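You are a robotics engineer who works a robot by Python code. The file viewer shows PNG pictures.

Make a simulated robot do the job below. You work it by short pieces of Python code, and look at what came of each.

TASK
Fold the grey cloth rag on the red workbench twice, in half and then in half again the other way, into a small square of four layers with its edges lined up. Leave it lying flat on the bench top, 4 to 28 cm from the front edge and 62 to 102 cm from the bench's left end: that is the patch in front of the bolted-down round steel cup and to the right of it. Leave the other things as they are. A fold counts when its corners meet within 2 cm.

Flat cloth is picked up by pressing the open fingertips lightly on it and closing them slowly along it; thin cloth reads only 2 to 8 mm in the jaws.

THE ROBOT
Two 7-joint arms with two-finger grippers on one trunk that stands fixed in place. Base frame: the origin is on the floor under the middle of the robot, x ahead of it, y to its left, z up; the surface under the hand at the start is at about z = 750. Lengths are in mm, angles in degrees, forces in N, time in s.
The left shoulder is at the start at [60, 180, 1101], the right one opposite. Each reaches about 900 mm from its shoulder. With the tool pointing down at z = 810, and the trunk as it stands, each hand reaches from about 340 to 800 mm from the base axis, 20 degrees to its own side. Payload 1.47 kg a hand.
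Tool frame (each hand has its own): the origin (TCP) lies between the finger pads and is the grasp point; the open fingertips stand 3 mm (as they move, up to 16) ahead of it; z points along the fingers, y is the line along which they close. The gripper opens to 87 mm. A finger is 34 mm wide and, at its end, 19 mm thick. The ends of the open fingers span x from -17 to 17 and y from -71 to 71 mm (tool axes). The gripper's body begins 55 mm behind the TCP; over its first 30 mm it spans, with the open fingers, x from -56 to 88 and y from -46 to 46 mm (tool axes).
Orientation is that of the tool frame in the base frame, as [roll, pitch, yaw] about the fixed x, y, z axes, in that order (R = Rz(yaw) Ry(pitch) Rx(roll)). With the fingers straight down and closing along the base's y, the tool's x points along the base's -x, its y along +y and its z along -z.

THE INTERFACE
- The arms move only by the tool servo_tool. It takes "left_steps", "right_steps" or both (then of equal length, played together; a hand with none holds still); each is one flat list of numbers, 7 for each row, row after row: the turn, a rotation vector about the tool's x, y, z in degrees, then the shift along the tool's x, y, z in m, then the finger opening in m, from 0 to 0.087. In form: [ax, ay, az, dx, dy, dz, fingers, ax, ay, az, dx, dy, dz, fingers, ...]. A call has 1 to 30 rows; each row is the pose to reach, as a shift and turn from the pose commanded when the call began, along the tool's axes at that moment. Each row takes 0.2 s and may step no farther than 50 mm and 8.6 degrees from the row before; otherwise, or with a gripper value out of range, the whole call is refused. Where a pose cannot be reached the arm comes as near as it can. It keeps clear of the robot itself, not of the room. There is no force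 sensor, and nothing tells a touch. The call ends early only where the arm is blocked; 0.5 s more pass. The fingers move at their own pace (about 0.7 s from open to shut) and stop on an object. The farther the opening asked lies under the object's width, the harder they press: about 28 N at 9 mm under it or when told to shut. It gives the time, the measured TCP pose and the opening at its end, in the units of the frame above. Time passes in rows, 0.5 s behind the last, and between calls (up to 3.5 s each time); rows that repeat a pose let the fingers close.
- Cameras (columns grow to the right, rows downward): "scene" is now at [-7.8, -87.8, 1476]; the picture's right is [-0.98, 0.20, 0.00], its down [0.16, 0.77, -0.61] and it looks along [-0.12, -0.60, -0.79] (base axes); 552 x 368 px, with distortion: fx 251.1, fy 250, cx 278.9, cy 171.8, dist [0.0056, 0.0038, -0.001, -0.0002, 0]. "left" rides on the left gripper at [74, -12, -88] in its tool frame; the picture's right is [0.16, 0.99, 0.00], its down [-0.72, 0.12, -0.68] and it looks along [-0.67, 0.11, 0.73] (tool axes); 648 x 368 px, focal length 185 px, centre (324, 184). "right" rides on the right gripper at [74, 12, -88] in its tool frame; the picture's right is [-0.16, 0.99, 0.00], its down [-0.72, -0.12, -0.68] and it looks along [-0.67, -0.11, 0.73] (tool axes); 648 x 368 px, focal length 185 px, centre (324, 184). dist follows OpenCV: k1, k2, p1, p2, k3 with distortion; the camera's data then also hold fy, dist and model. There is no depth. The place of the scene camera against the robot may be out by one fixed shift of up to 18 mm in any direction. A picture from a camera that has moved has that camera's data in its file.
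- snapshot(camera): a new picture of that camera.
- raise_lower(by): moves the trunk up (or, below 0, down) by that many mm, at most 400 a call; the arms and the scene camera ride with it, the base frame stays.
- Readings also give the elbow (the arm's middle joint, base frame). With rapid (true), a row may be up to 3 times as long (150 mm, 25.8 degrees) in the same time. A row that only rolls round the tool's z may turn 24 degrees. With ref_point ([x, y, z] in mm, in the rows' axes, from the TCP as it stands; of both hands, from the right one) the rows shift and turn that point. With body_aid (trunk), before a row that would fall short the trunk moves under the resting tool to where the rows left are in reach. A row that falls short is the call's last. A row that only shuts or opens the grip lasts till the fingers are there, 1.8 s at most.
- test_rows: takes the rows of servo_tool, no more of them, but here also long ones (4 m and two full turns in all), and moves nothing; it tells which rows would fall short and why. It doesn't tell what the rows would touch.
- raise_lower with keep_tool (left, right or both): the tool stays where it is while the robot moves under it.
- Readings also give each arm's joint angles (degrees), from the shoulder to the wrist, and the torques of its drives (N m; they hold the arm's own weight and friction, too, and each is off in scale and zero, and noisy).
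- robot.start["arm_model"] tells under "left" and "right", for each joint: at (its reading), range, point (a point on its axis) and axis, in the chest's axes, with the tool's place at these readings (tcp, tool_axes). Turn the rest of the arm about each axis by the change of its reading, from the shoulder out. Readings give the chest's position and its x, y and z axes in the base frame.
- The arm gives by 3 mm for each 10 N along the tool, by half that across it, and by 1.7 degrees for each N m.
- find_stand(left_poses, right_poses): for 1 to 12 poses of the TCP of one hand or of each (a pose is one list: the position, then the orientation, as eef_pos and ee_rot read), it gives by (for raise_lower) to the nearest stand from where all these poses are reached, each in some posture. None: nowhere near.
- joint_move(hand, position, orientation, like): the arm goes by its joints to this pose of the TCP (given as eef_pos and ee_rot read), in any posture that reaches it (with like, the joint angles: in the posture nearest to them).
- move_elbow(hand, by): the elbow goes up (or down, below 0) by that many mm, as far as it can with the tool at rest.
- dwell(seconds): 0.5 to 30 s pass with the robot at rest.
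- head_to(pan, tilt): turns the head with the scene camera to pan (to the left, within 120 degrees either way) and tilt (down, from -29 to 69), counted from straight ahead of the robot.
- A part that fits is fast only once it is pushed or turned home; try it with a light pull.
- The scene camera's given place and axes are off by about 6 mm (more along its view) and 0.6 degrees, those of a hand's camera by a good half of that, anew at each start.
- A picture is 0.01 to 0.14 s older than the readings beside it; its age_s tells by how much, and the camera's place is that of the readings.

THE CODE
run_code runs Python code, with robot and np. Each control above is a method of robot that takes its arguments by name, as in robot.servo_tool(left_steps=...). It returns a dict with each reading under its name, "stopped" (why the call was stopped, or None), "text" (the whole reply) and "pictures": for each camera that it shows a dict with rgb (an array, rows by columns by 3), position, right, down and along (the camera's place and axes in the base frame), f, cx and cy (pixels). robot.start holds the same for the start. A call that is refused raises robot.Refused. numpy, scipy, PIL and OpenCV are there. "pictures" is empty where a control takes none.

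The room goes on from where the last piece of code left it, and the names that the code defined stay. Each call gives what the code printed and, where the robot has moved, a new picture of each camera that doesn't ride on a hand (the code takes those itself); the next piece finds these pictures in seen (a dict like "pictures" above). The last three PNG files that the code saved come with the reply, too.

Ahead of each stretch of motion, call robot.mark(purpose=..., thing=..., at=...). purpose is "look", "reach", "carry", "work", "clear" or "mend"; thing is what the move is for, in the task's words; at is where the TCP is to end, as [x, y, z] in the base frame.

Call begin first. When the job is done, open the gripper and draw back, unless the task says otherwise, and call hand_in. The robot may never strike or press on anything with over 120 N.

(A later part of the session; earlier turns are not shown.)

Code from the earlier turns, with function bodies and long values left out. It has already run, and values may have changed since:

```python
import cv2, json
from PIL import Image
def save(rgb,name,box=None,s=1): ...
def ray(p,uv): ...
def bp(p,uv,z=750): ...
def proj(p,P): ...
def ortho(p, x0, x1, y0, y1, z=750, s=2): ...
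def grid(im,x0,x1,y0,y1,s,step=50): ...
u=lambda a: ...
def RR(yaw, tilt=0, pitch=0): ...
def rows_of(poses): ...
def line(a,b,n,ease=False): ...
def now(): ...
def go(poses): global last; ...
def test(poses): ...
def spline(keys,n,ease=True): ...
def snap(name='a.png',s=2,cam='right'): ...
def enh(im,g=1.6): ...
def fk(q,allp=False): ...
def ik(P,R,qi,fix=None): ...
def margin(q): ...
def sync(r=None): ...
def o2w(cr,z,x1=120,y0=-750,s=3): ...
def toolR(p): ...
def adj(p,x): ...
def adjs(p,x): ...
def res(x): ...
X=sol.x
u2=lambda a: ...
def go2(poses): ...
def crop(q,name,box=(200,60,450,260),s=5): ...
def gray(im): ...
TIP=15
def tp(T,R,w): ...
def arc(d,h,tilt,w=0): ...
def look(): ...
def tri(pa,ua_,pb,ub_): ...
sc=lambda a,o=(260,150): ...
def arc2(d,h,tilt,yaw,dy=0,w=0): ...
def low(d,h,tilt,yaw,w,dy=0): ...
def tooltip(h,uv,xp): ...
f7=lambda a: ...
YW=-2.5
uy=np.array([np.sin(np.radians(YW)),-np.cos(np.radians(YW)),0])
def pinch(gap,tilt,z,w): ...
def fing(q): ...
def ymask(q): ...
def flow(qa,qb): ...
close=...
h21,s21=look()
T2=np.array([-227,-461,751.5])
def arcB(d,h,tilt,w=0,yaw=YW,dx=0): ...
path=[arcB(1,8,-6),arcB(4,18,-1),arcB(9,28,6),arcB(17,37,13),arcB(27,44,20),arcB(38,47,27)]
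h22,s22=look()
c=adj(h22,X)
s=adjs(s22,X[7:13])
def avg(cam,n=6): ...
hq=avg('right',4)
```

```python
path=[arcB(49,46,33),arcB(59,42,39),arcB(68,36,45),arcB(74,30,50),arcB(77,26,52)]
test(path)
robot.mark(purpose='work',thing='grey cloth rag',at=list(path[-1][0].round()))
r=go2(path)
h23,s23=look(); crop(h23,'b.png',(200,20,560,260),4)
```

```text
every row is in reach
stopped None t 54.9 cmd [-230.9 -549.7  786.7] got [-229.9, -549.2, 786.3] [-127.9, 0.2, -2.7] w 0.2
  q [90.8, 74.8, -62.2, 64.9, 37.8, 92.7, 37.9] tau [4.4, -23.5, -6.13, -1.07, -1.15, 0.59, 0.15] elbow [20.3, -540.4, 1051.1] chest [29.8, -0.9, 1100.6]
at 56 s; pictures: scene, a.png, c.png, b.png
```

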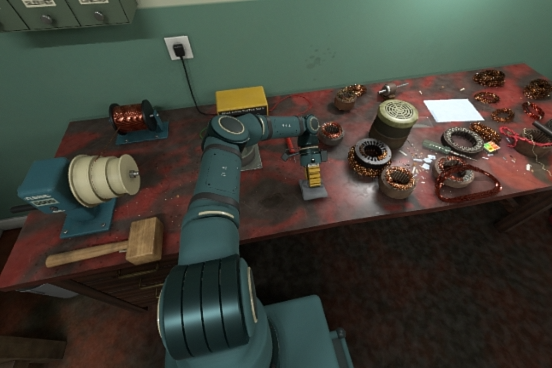

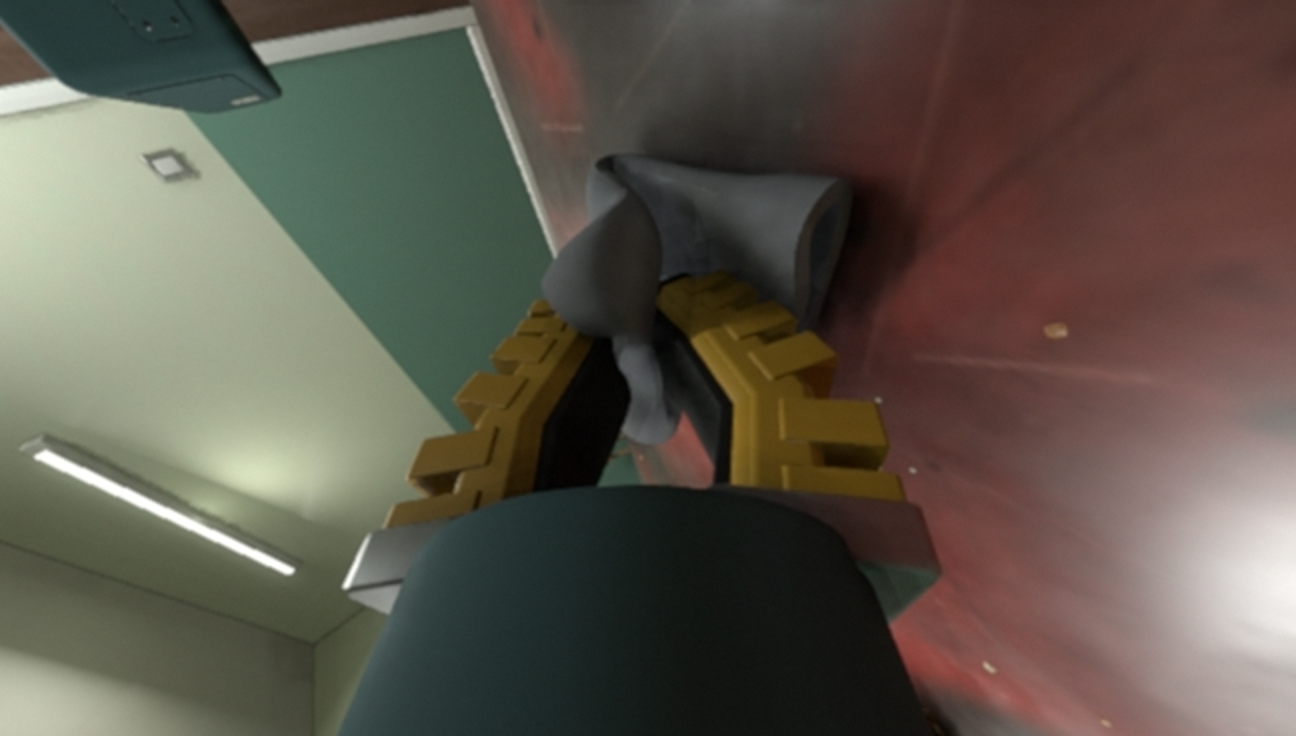

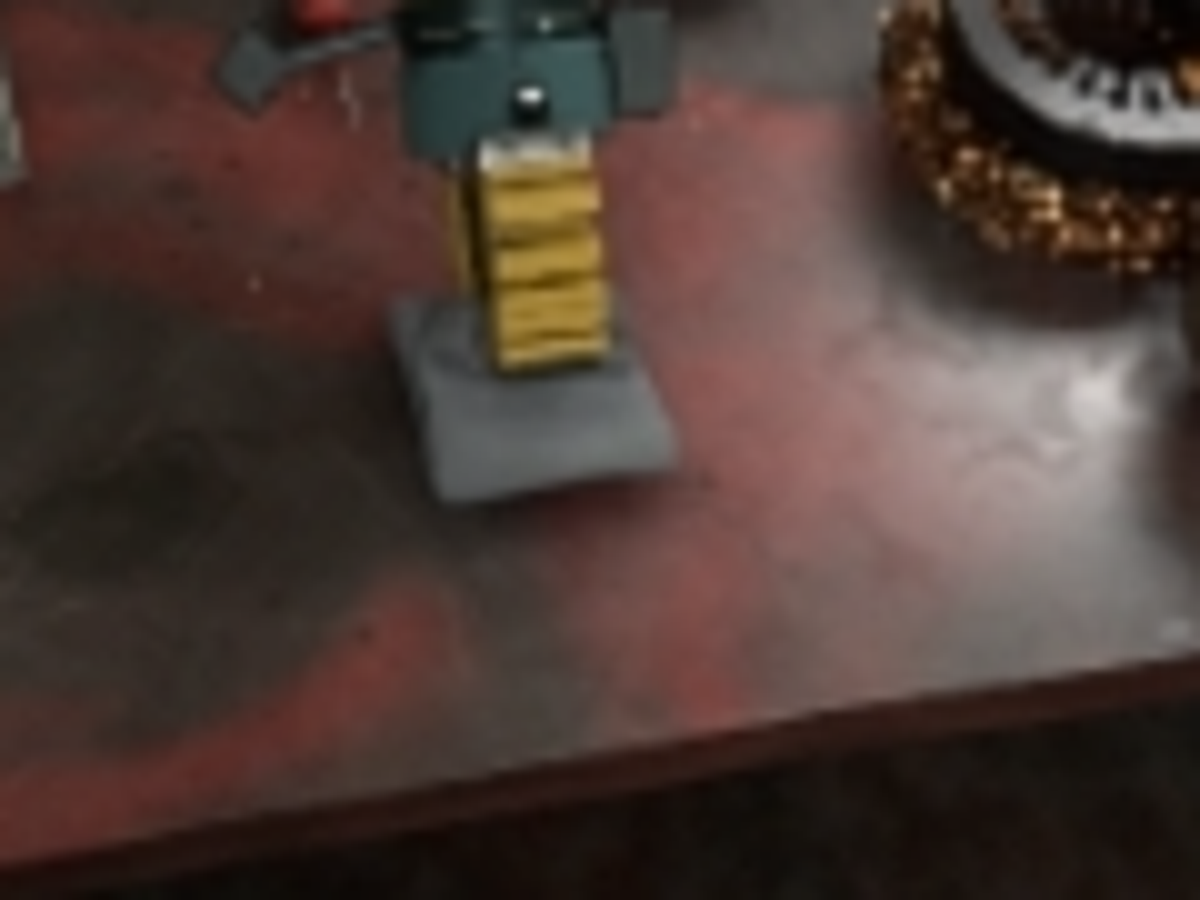

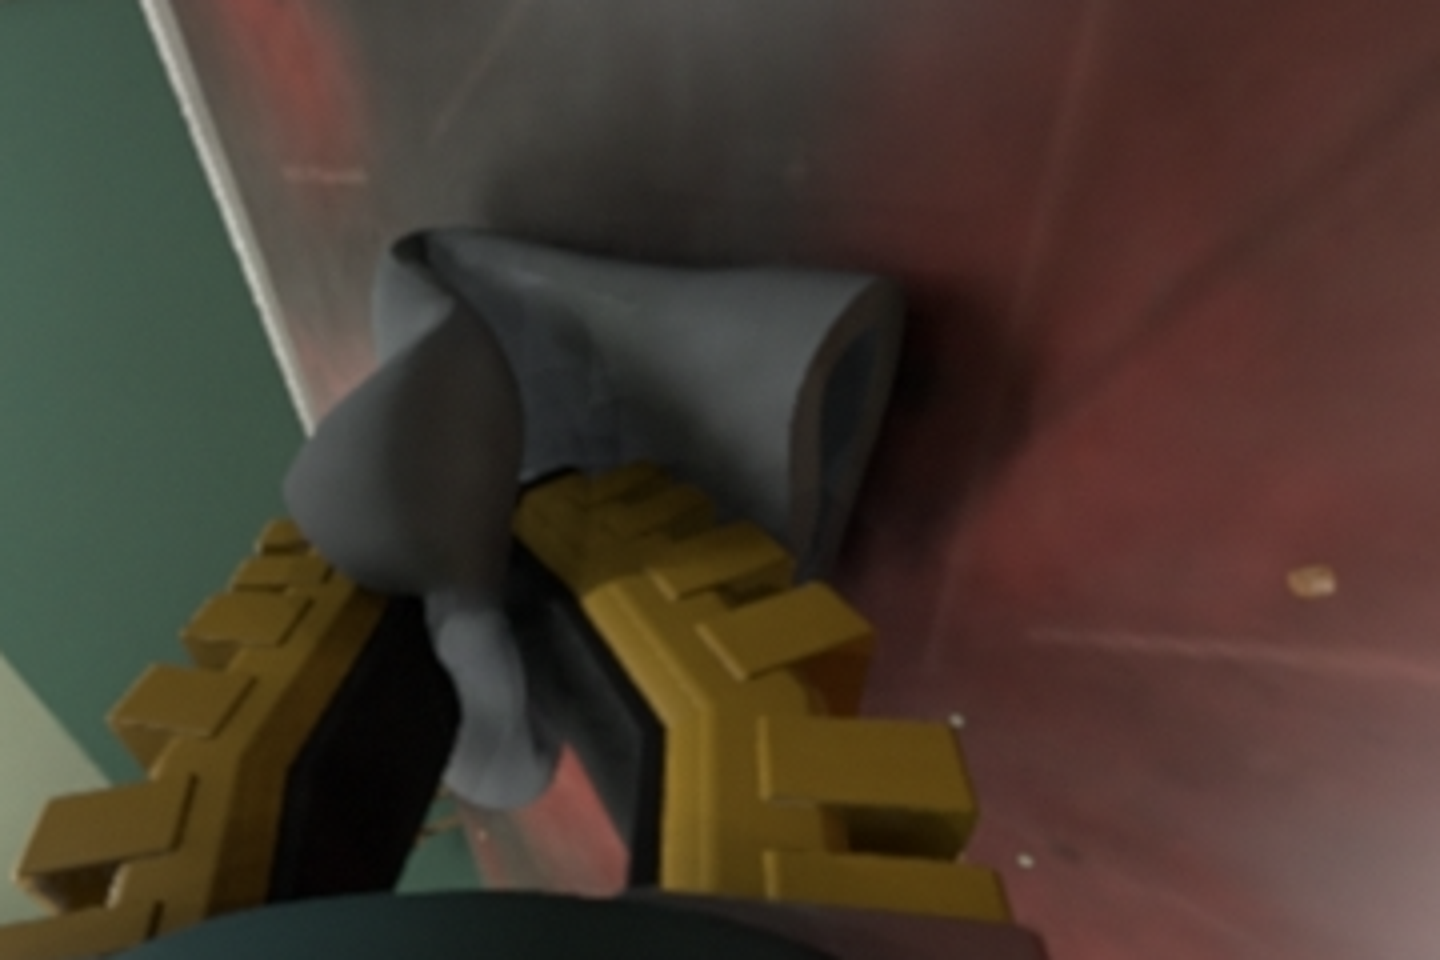

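```python
c=adj(h23,X); s=adjs(s23,X[7:13])
print('bend left',tri(c,u2([597,162]),s,sc([445,502])),'back',tri(c,u2([845,182]),s,sc([390,305])))
def lowB(d,h,tilt,w,yaw=YW,dx=0):
    R=RR(yaw,tilt); Mx=R.as_matrix()
    L=T2+uy*d+[dx,0,h]
    return (L-TIP*Mx[:,2]-max(w,0)/2*Mx[:,1],R,w)
path=[lowB(80,25,52,0),lowB(83,24,52,0),lowB(84,23,52,10),lowB(84,23,52,20),lowB(84,23,52,30),lowB(84,23,52,42)]
test(path)
robot.mark(purpose='work',thing='grey cloth rag',at=list(path[-1][0].round()))
r=go2(path)
h24,s24=look(); crop(h24,'b.png',(200,20,560,260),4)
```

```text
bend left (array([-189.78, -503.25,  761.6 ]), np.float64(2.8396068085127597)) back (array([-191.93, -589.1 ,  757.26]), np.float64(1.3186062219854076))
every row is in reach
stopped None t 58.2 cmd [-230.6 -543.8  800.3] got [-229.0, -544.6, 800.1] [-127.9, 0.1, -2.6] w 43.5
  q [89.5, 73.3, -63.6, 68.3, 37.4, 92.2, 35.9] tau [4.85, -21.69, -6.2, -1.38, -1.3, 0.7, 0.19] elbow [31.8, -543.1, 1060.5] chest [29.2, 0.5, 1098.8]
at 58 s; pictures: scene, a.png, c.png, b.png
```

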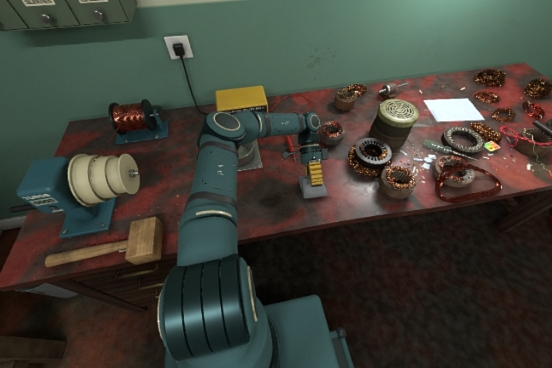

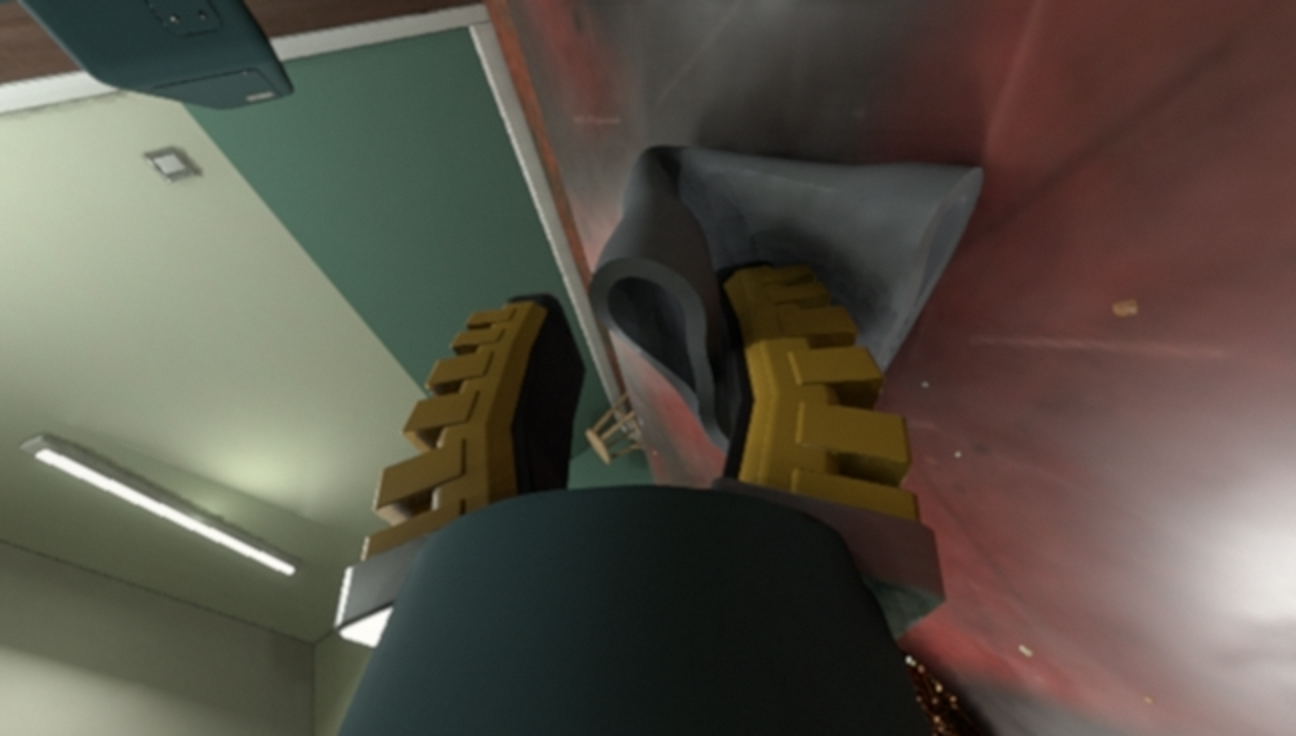

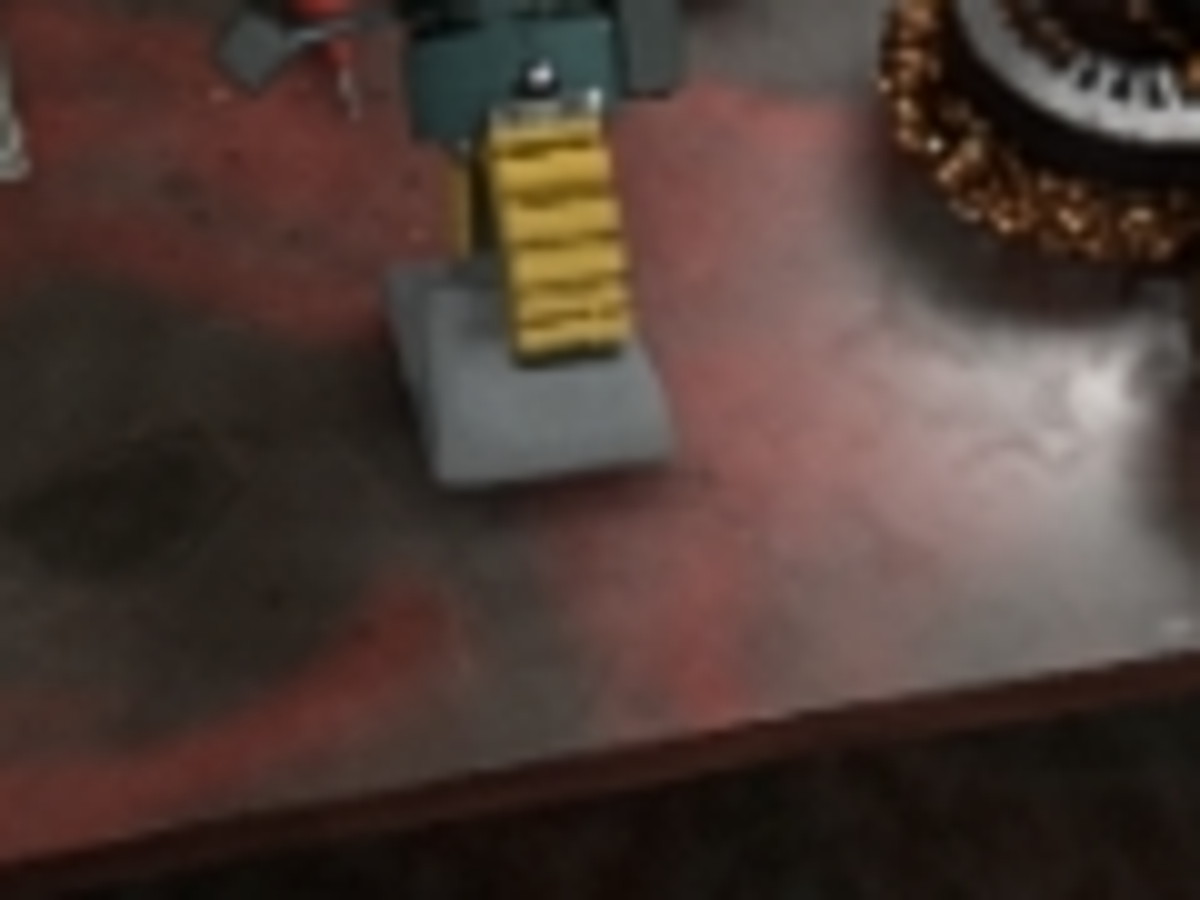

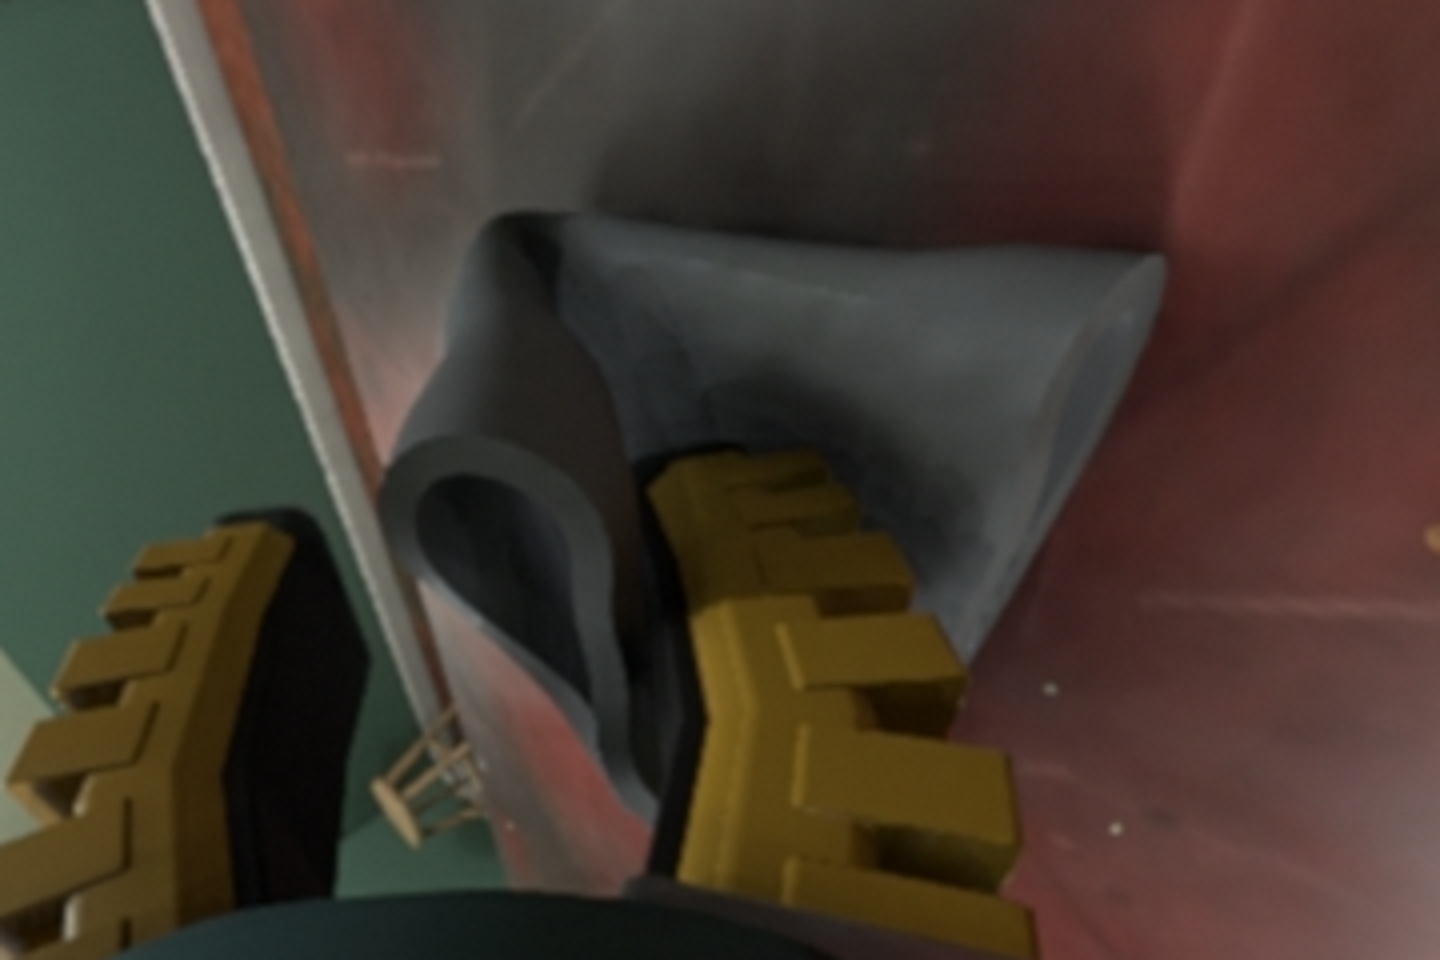

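```python
c=adj(h24,X); s=adjs(s24,X[7:13])
b4=lambda a:(np.array(a,float)+0.5)/4-0.5+[200,20]
Pb_=tri(c,b4([490,218]),s,sc([443,487])); Pk=tri(c,b4([1158,258]),s,sc([385,270])); Pt=tri(c,b4([465,440]),s,sc([431,290]))
print('bend',Pb_,'\nback',Pk,'\ntop end',Pt)
print(np.linalg.norm(Pb_[0]-Pk[0]),np.linalg.norm(Pb_[0]-Pt[0]))
for z in (755,762,768):
    print(z,'hand',bp(c,b4([[1158,258],[1060,500],[975,655]]),z)[:,:2].round().tolist())
    print(z,'scene',bp(s,sc([[443,487],[560,475],[672,455]]),z)[:,:2].round().tolist())
def bpx(p,uv,x):
    d=ray(p,uv); o=np.array(p['position']); return o+d*((x-o[0])/d[:,0:1])
for x in (-215,-230,-245,-262): print(x,bpx(c,b4([[600,590],[612,740],[650,810],[500,630],[590,735]]),x).round().tolist())
print(c['position'])
hq=avg('right',4)
Image.fromarray(cv2.resize(enh(hq['rgb'][60:250,280:500],2.5),None,fx=6,fy=6,interpolation=cv2.INTER_CUBIC)).save('b.png')
sq=avg('scene',6)
Image.fromarray(cv2.resize(enh(sq['rgb'][168:205,290:335],1.8),None,fx=24,fy=24,interpolation=cv2.INTER_LANCZOS4)).save('a.png')
```

```text
bend (array([-188.65, -507.27,  761.65]), np.float64(0.09776058480127436)) 
back (array([-190.89, -599.57,  761.37]), np.float64(4.657798625302472)) 
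top end (array([-195.52, -557.5 ,  805.71]), np.float64(1.1720771058752837))
92.33265846709769 67.17435885537387
755 hand [[-190.0, -598.0], [-216.0, -597.0], [-241.0, -594.0]]
755 scene [[-190.0, -511.0], [-231.0, -507.0], [-270.0, -507.0]]
762 hand [[-188.0, -600.0], [-211.0, -599.0], [-235.0, -596.0]]
762 scene [[-189.0, -507.0], [-228.0, -503.0], [-268.0, -503.0]]
768 hand [[-186.0, -601.0], [-208.0, -601.0], [-230.0, -598.0]]
768 scene [[-187.0, -504.0], [-227.0, -500.0], [-266.0, -500.0]]
-215 [[-215.0, -568.0, 799.0], [-215.0, -586.0, 814.0], [-215.0, -594.0, 818.0], [-215.0, -565.0, 811.0], [-215.0, -584.0, 815.0]]
-230 [[-230.0, -553.0, 786.0], [-230.0, -576.0, 806.0], [-230.0, -586.0, 810.0], [-230.0, -548.0, 802.0], [-230.0, -573.0, 807.0]]
-245 [[-245.0, -538.0, 773.0], [-245.0, -565.0, 797.0], [-245.0, -578.0, 803.0], [-245.0, -532.0, 792.0], [-245.0, -562.0, 799.0]]
-262 [[-262.0, -521.0, 758.0], [-262.0, -554.0, 788.0], [-262.0, -569.0, 794.0], [-262.0, -514.0, 782.0], [-262.0, -550.0, 789.0]]
[-162.98 -621.45  844.04]
at 58 s; pictures: b.png, a.png
```

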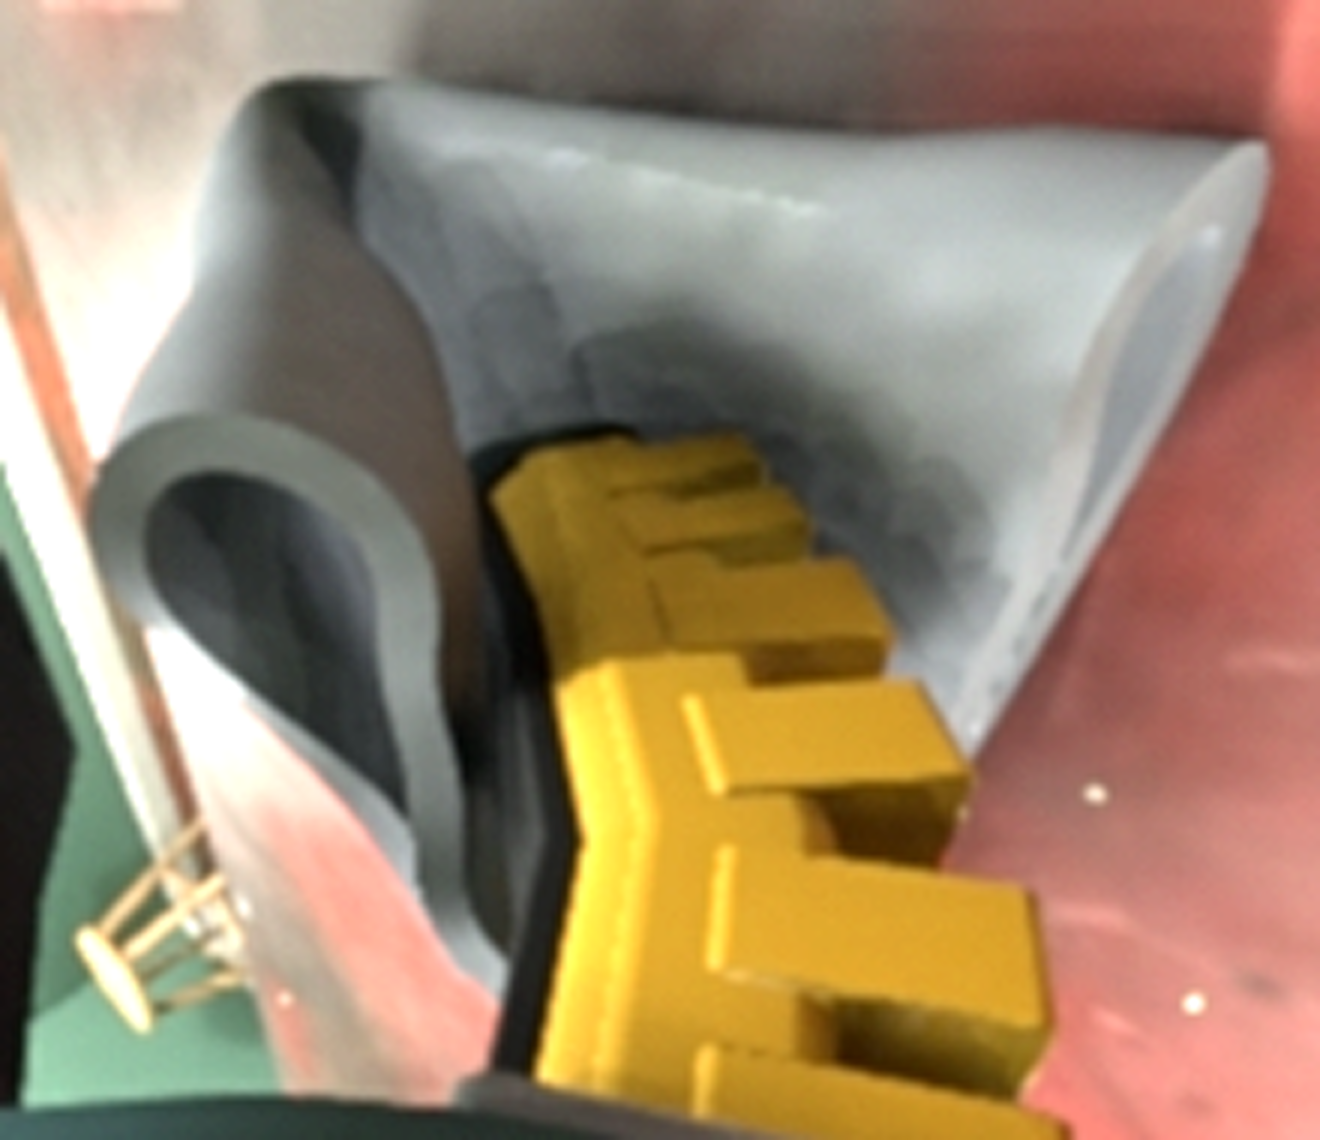

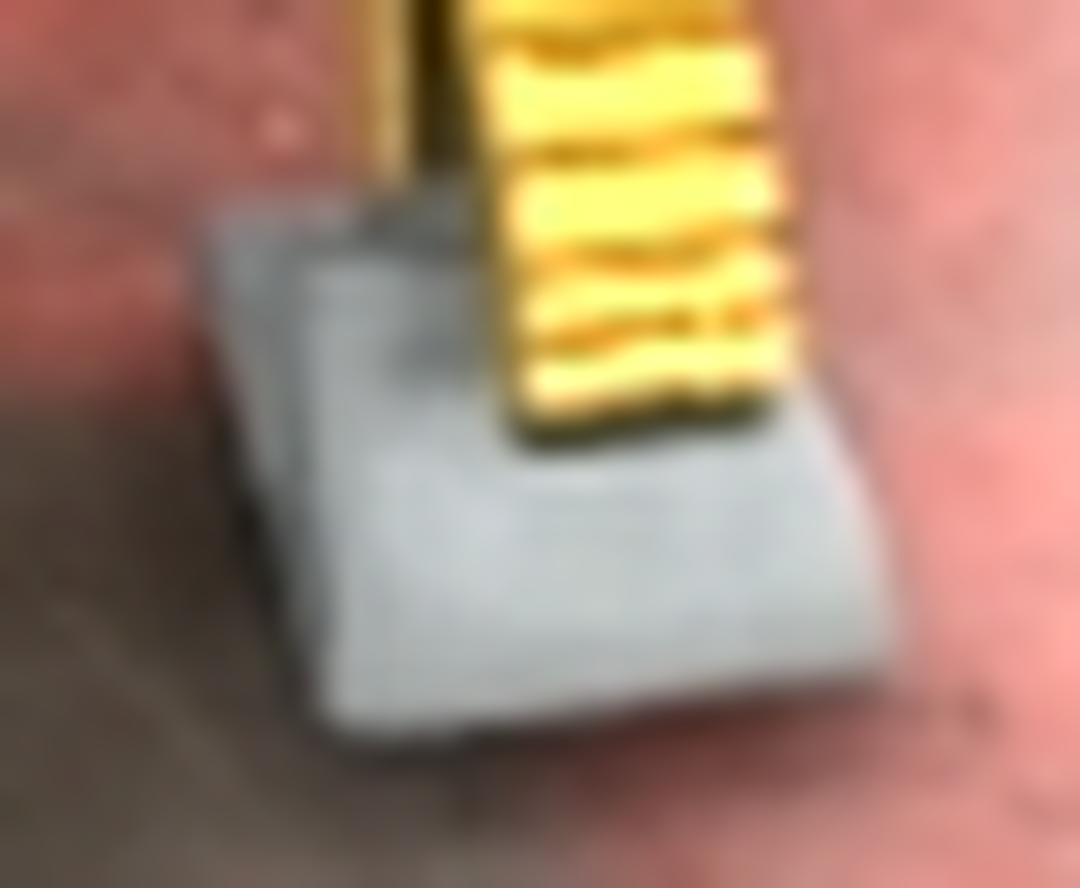

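```python
path=[lowB(88,26,52,34),lowB(91,29,52,24),lowB(91,30,52,14),lowB(91,30,52,6),lowB(91,30,52,0),lowB(91,30,52,0)]
path+=[lowB(88,40,45,0),lowB(83,50,37,0),lowB(76,58,29,0),lowB(70,64,22,0),lowB(66,67,17,0)]
test(path)
robot.mark(purpose='mend',thing='grey cloth rag',at=list(path[-1][0].round()))
r=go2(path)
h25,s25=look(); crop(h25,'b.png',(200,20,560,260),4)
```

```text
every row is in reach
stopped None t 60.8 cmd [-230.1 -531.3  832.8] got [-230.5, -530.3, 834.4] [-162.6, 0.3, -2.3] w 8.5
  q [84.3, 54.0, -62.0, 99.8, 57.4, 61.4, 15.2] tau [3.68, -19.45, -6.78, -2.39, -0.77, 0.25, 0.16] elbow [58.5, -535.4, 1184.9] chest [29.9, 0.4, 1103.4]
at 61 s; pictures: scene, a.png, c.png, b.png
```

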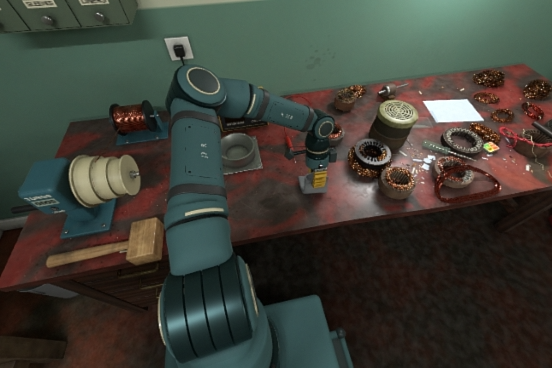

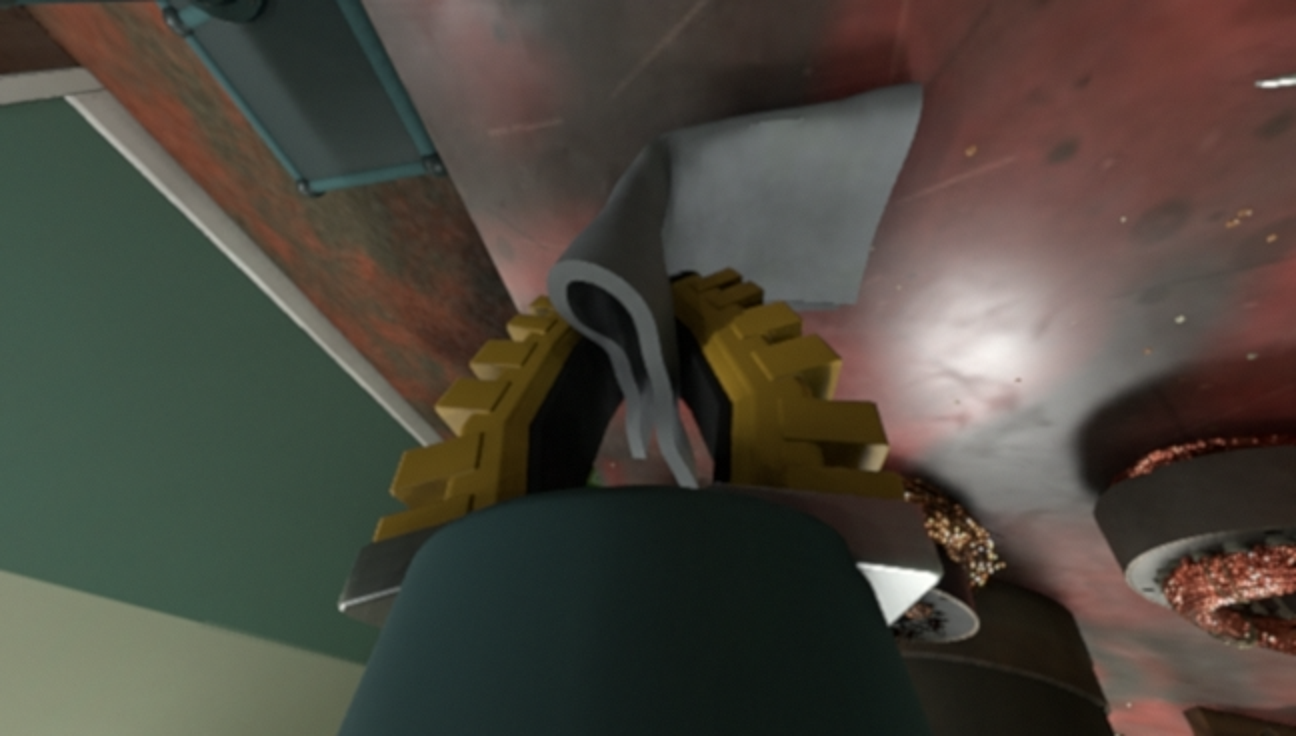

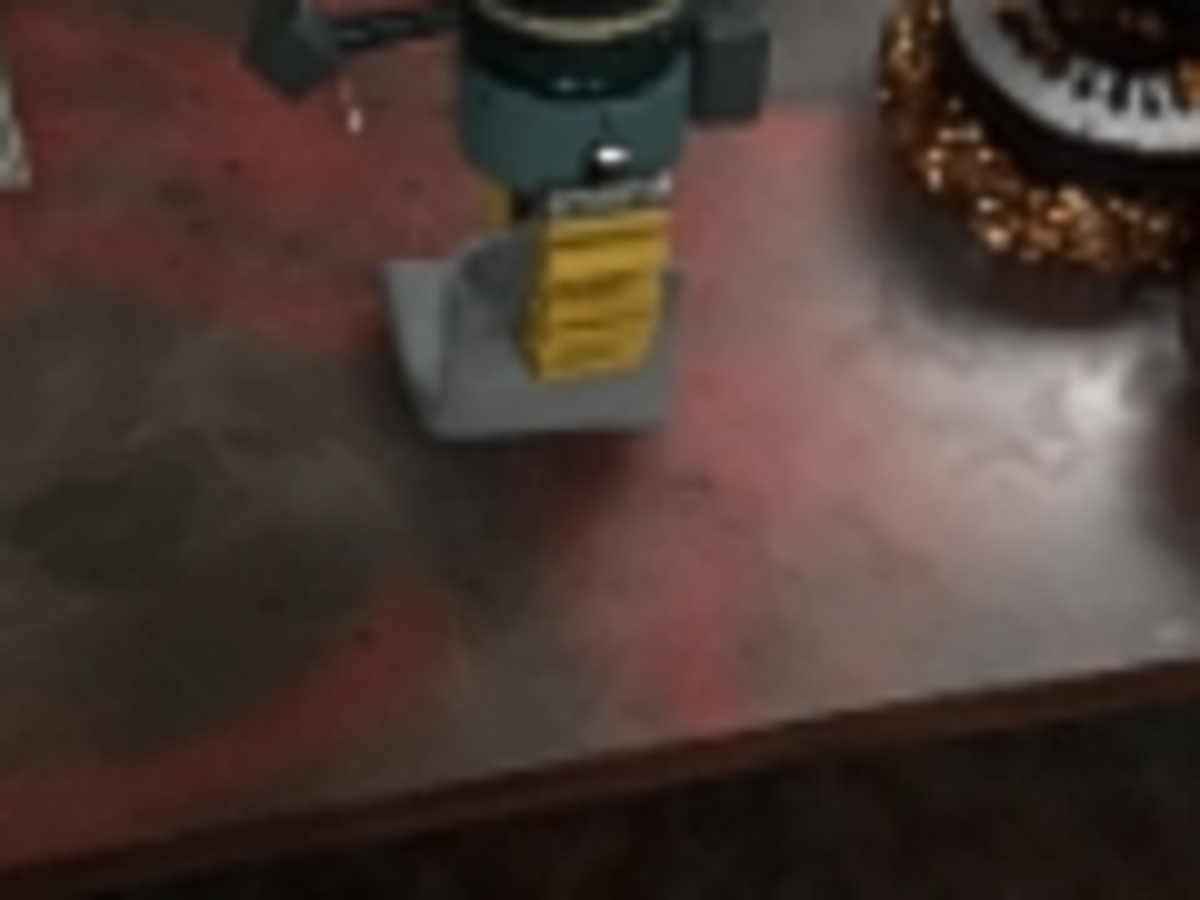

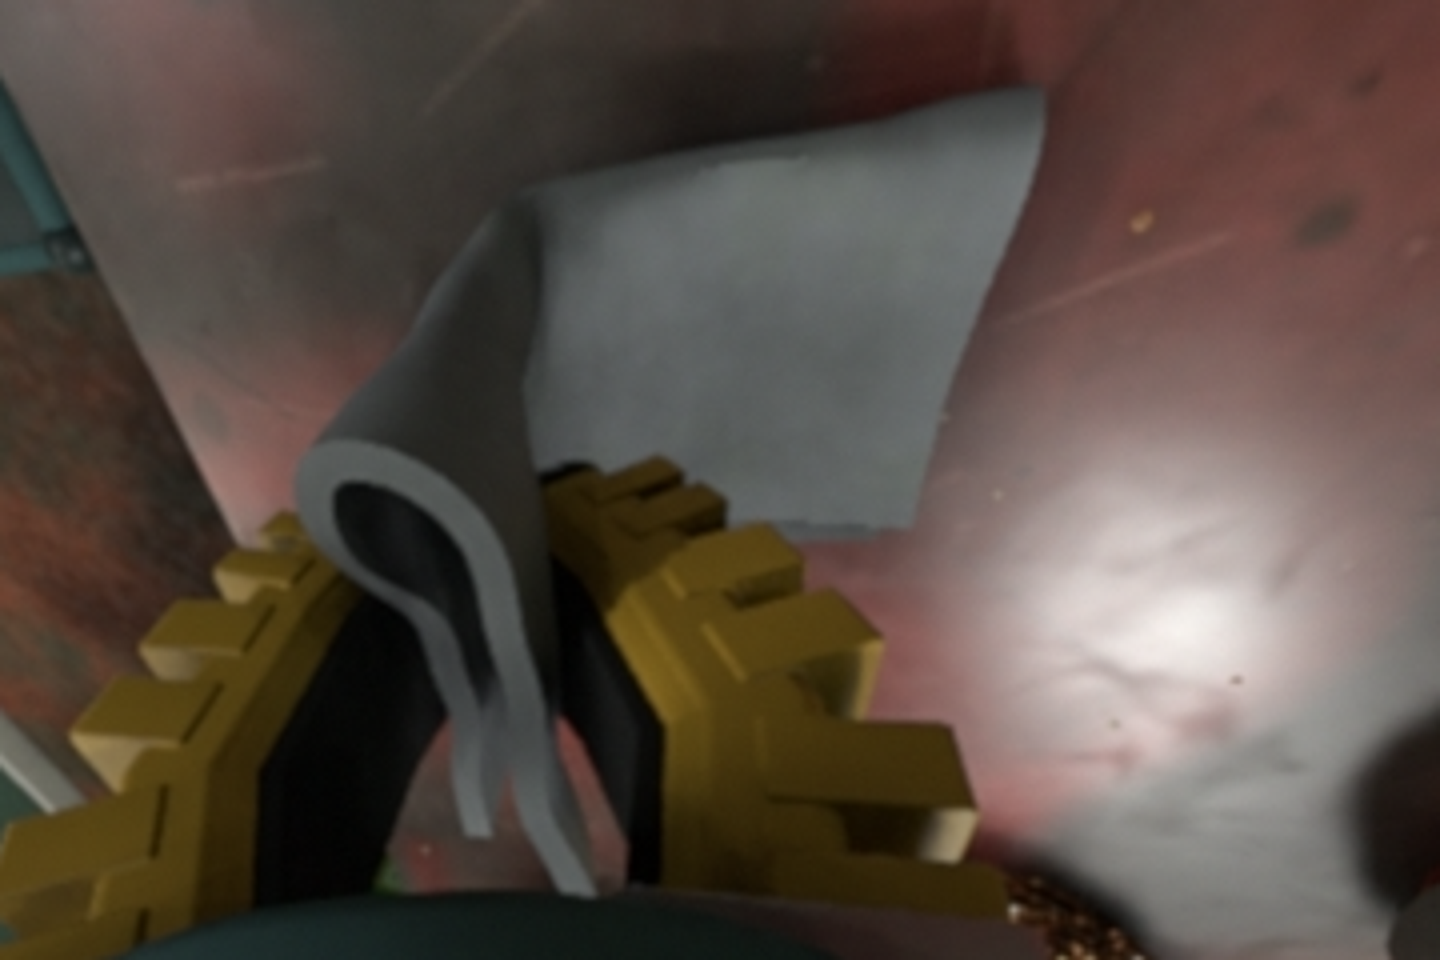

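```python
c=adj(h25,X); s=adjs(s25,X[7:13])
Pb_=tri(c,b4([524,193]),s,sc([436,438])); Pk=tri(c,b4([1040,92]),s,sc([380,263])); Pt=tri(c,b4([340,443]),s,sc([455,262]))
print('bend',Pb_,'\nback',Pk,'\ntop end',Pt)
print(np.linalg.norm(Pb_[0]-Pk[0]),np.linalg.norm(Pb_[0]-Pt[0]))
print('C',tri(c,b4([480,835]),s,sc([686,270])))
for z in (755,762,768):
    print(z,'hand',bp(c,b4([[1040,92],[965,350],[910,527]]),z)[:,:2].round().tolist())
    print(z,'scene',bp(s,sc([[436,438],[560,432],[665,428]]),z)[:,:2].round().tolist())
for x in (-230,-255,-262,-270): print(x,bpx(c,b4([[480,835],[580,895]]),x).round().tolist())
print(c['position'])
sq=avg('scene',6)
Image.fromarray(cv2.resize(enh(sq['rgb'][165:202,290:335],1.8),None,fx=24,fy=24,interpolation=cv2.INTER_LANCZOS4)).save('a.png')
```

```text
bend (array([-190.48, -525.49,  768.58]), np.float64(1.0467816980524949)) 
back (array([-189.3 , -600.86,  770.14]), np.float64(3.717745910224606)) 
top end (array([-190.77, -532.47,  858.33]), np.float64(2.515487335748056))
75.39772951511198 90.02620026981465
C (array([-267.95, -524.15,  847.7 ]), np.float64(4.594514612862327))
755 hand [[-190.0, -604.0], [-229.0, -602.0], [-269.0, -599.0]]
755 scene [[-194.0, -534.0], [-237.0, -527.0], [-273.0, -521.0]]
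762 hand [[-189.0, -603.0], [-226.0, -601.0], [-264.0, -598.0]]
762 scene [[-193.0, -530.0], [-235.0, -523.0], [-271.0, -517.0]]
768 hand [[-188.0, -602.0], [-224.0, -600.0], [-260.0, -597.0]]
768 scene [[-191.0, -526.0], [-233.0, -519.0], [-269.0, -513.0]]
-230 [[-230.0, -542.0, 872.0], [-230.0, -554.0, 877.0]]
-255 [[-255.0, -531.0, 857.0], [-255.0, -548.0, 864.0]]
-262 [[-262.0, -528.0, 853.0], [-262.0, -547.0, 861.0]]
-270 [[-270.0, -525.0, 849.0], [-270.0, -545.0, 857.0]]
[-161.3  -570.18  912.58]
at 61 s; pictures: a.png
```

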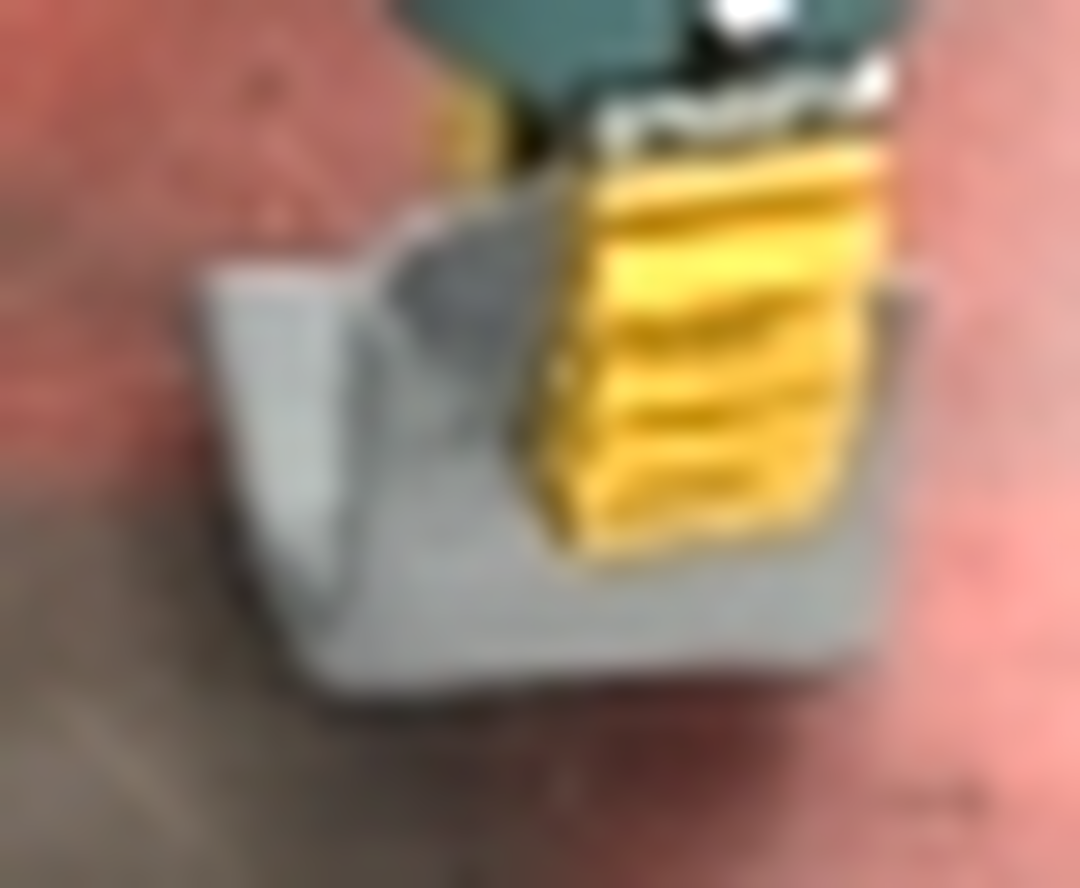

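```python
path=[lowB(72,63,23,0),lowB(80,56,31,0),lowB(88,47,39,0),lowB(94,38,46,0),lowB(97,31,50,0)]
test(path)
robot.mark(purpose='work',thing='grey cloth rag',at=list(path[-1][0].round()))
r=go2(path)
h26,s26=look(); crop(h26,'b.png',(200,20,560,260),4)
```

```text
every row is in reach
stopped None t 62.2 cmd [-231.7 -569.4  792.1] got [-230.9, -569.8, 792.9] [-129.6, 0.5, -2.2] w 8.5
  q [92.1, 74.5, -61.8, 60.6, 38.3, 94.1, 39.7] tau [4.63, -23.84, -6.12, -1.09, -1.22, 0.68, 0.16] elbow [14.0, -540.1, 1054.6] chest [29.7, 0.1, 1103.4]
at 62 s; pictures: scene, a.png, c.png, b.png
```

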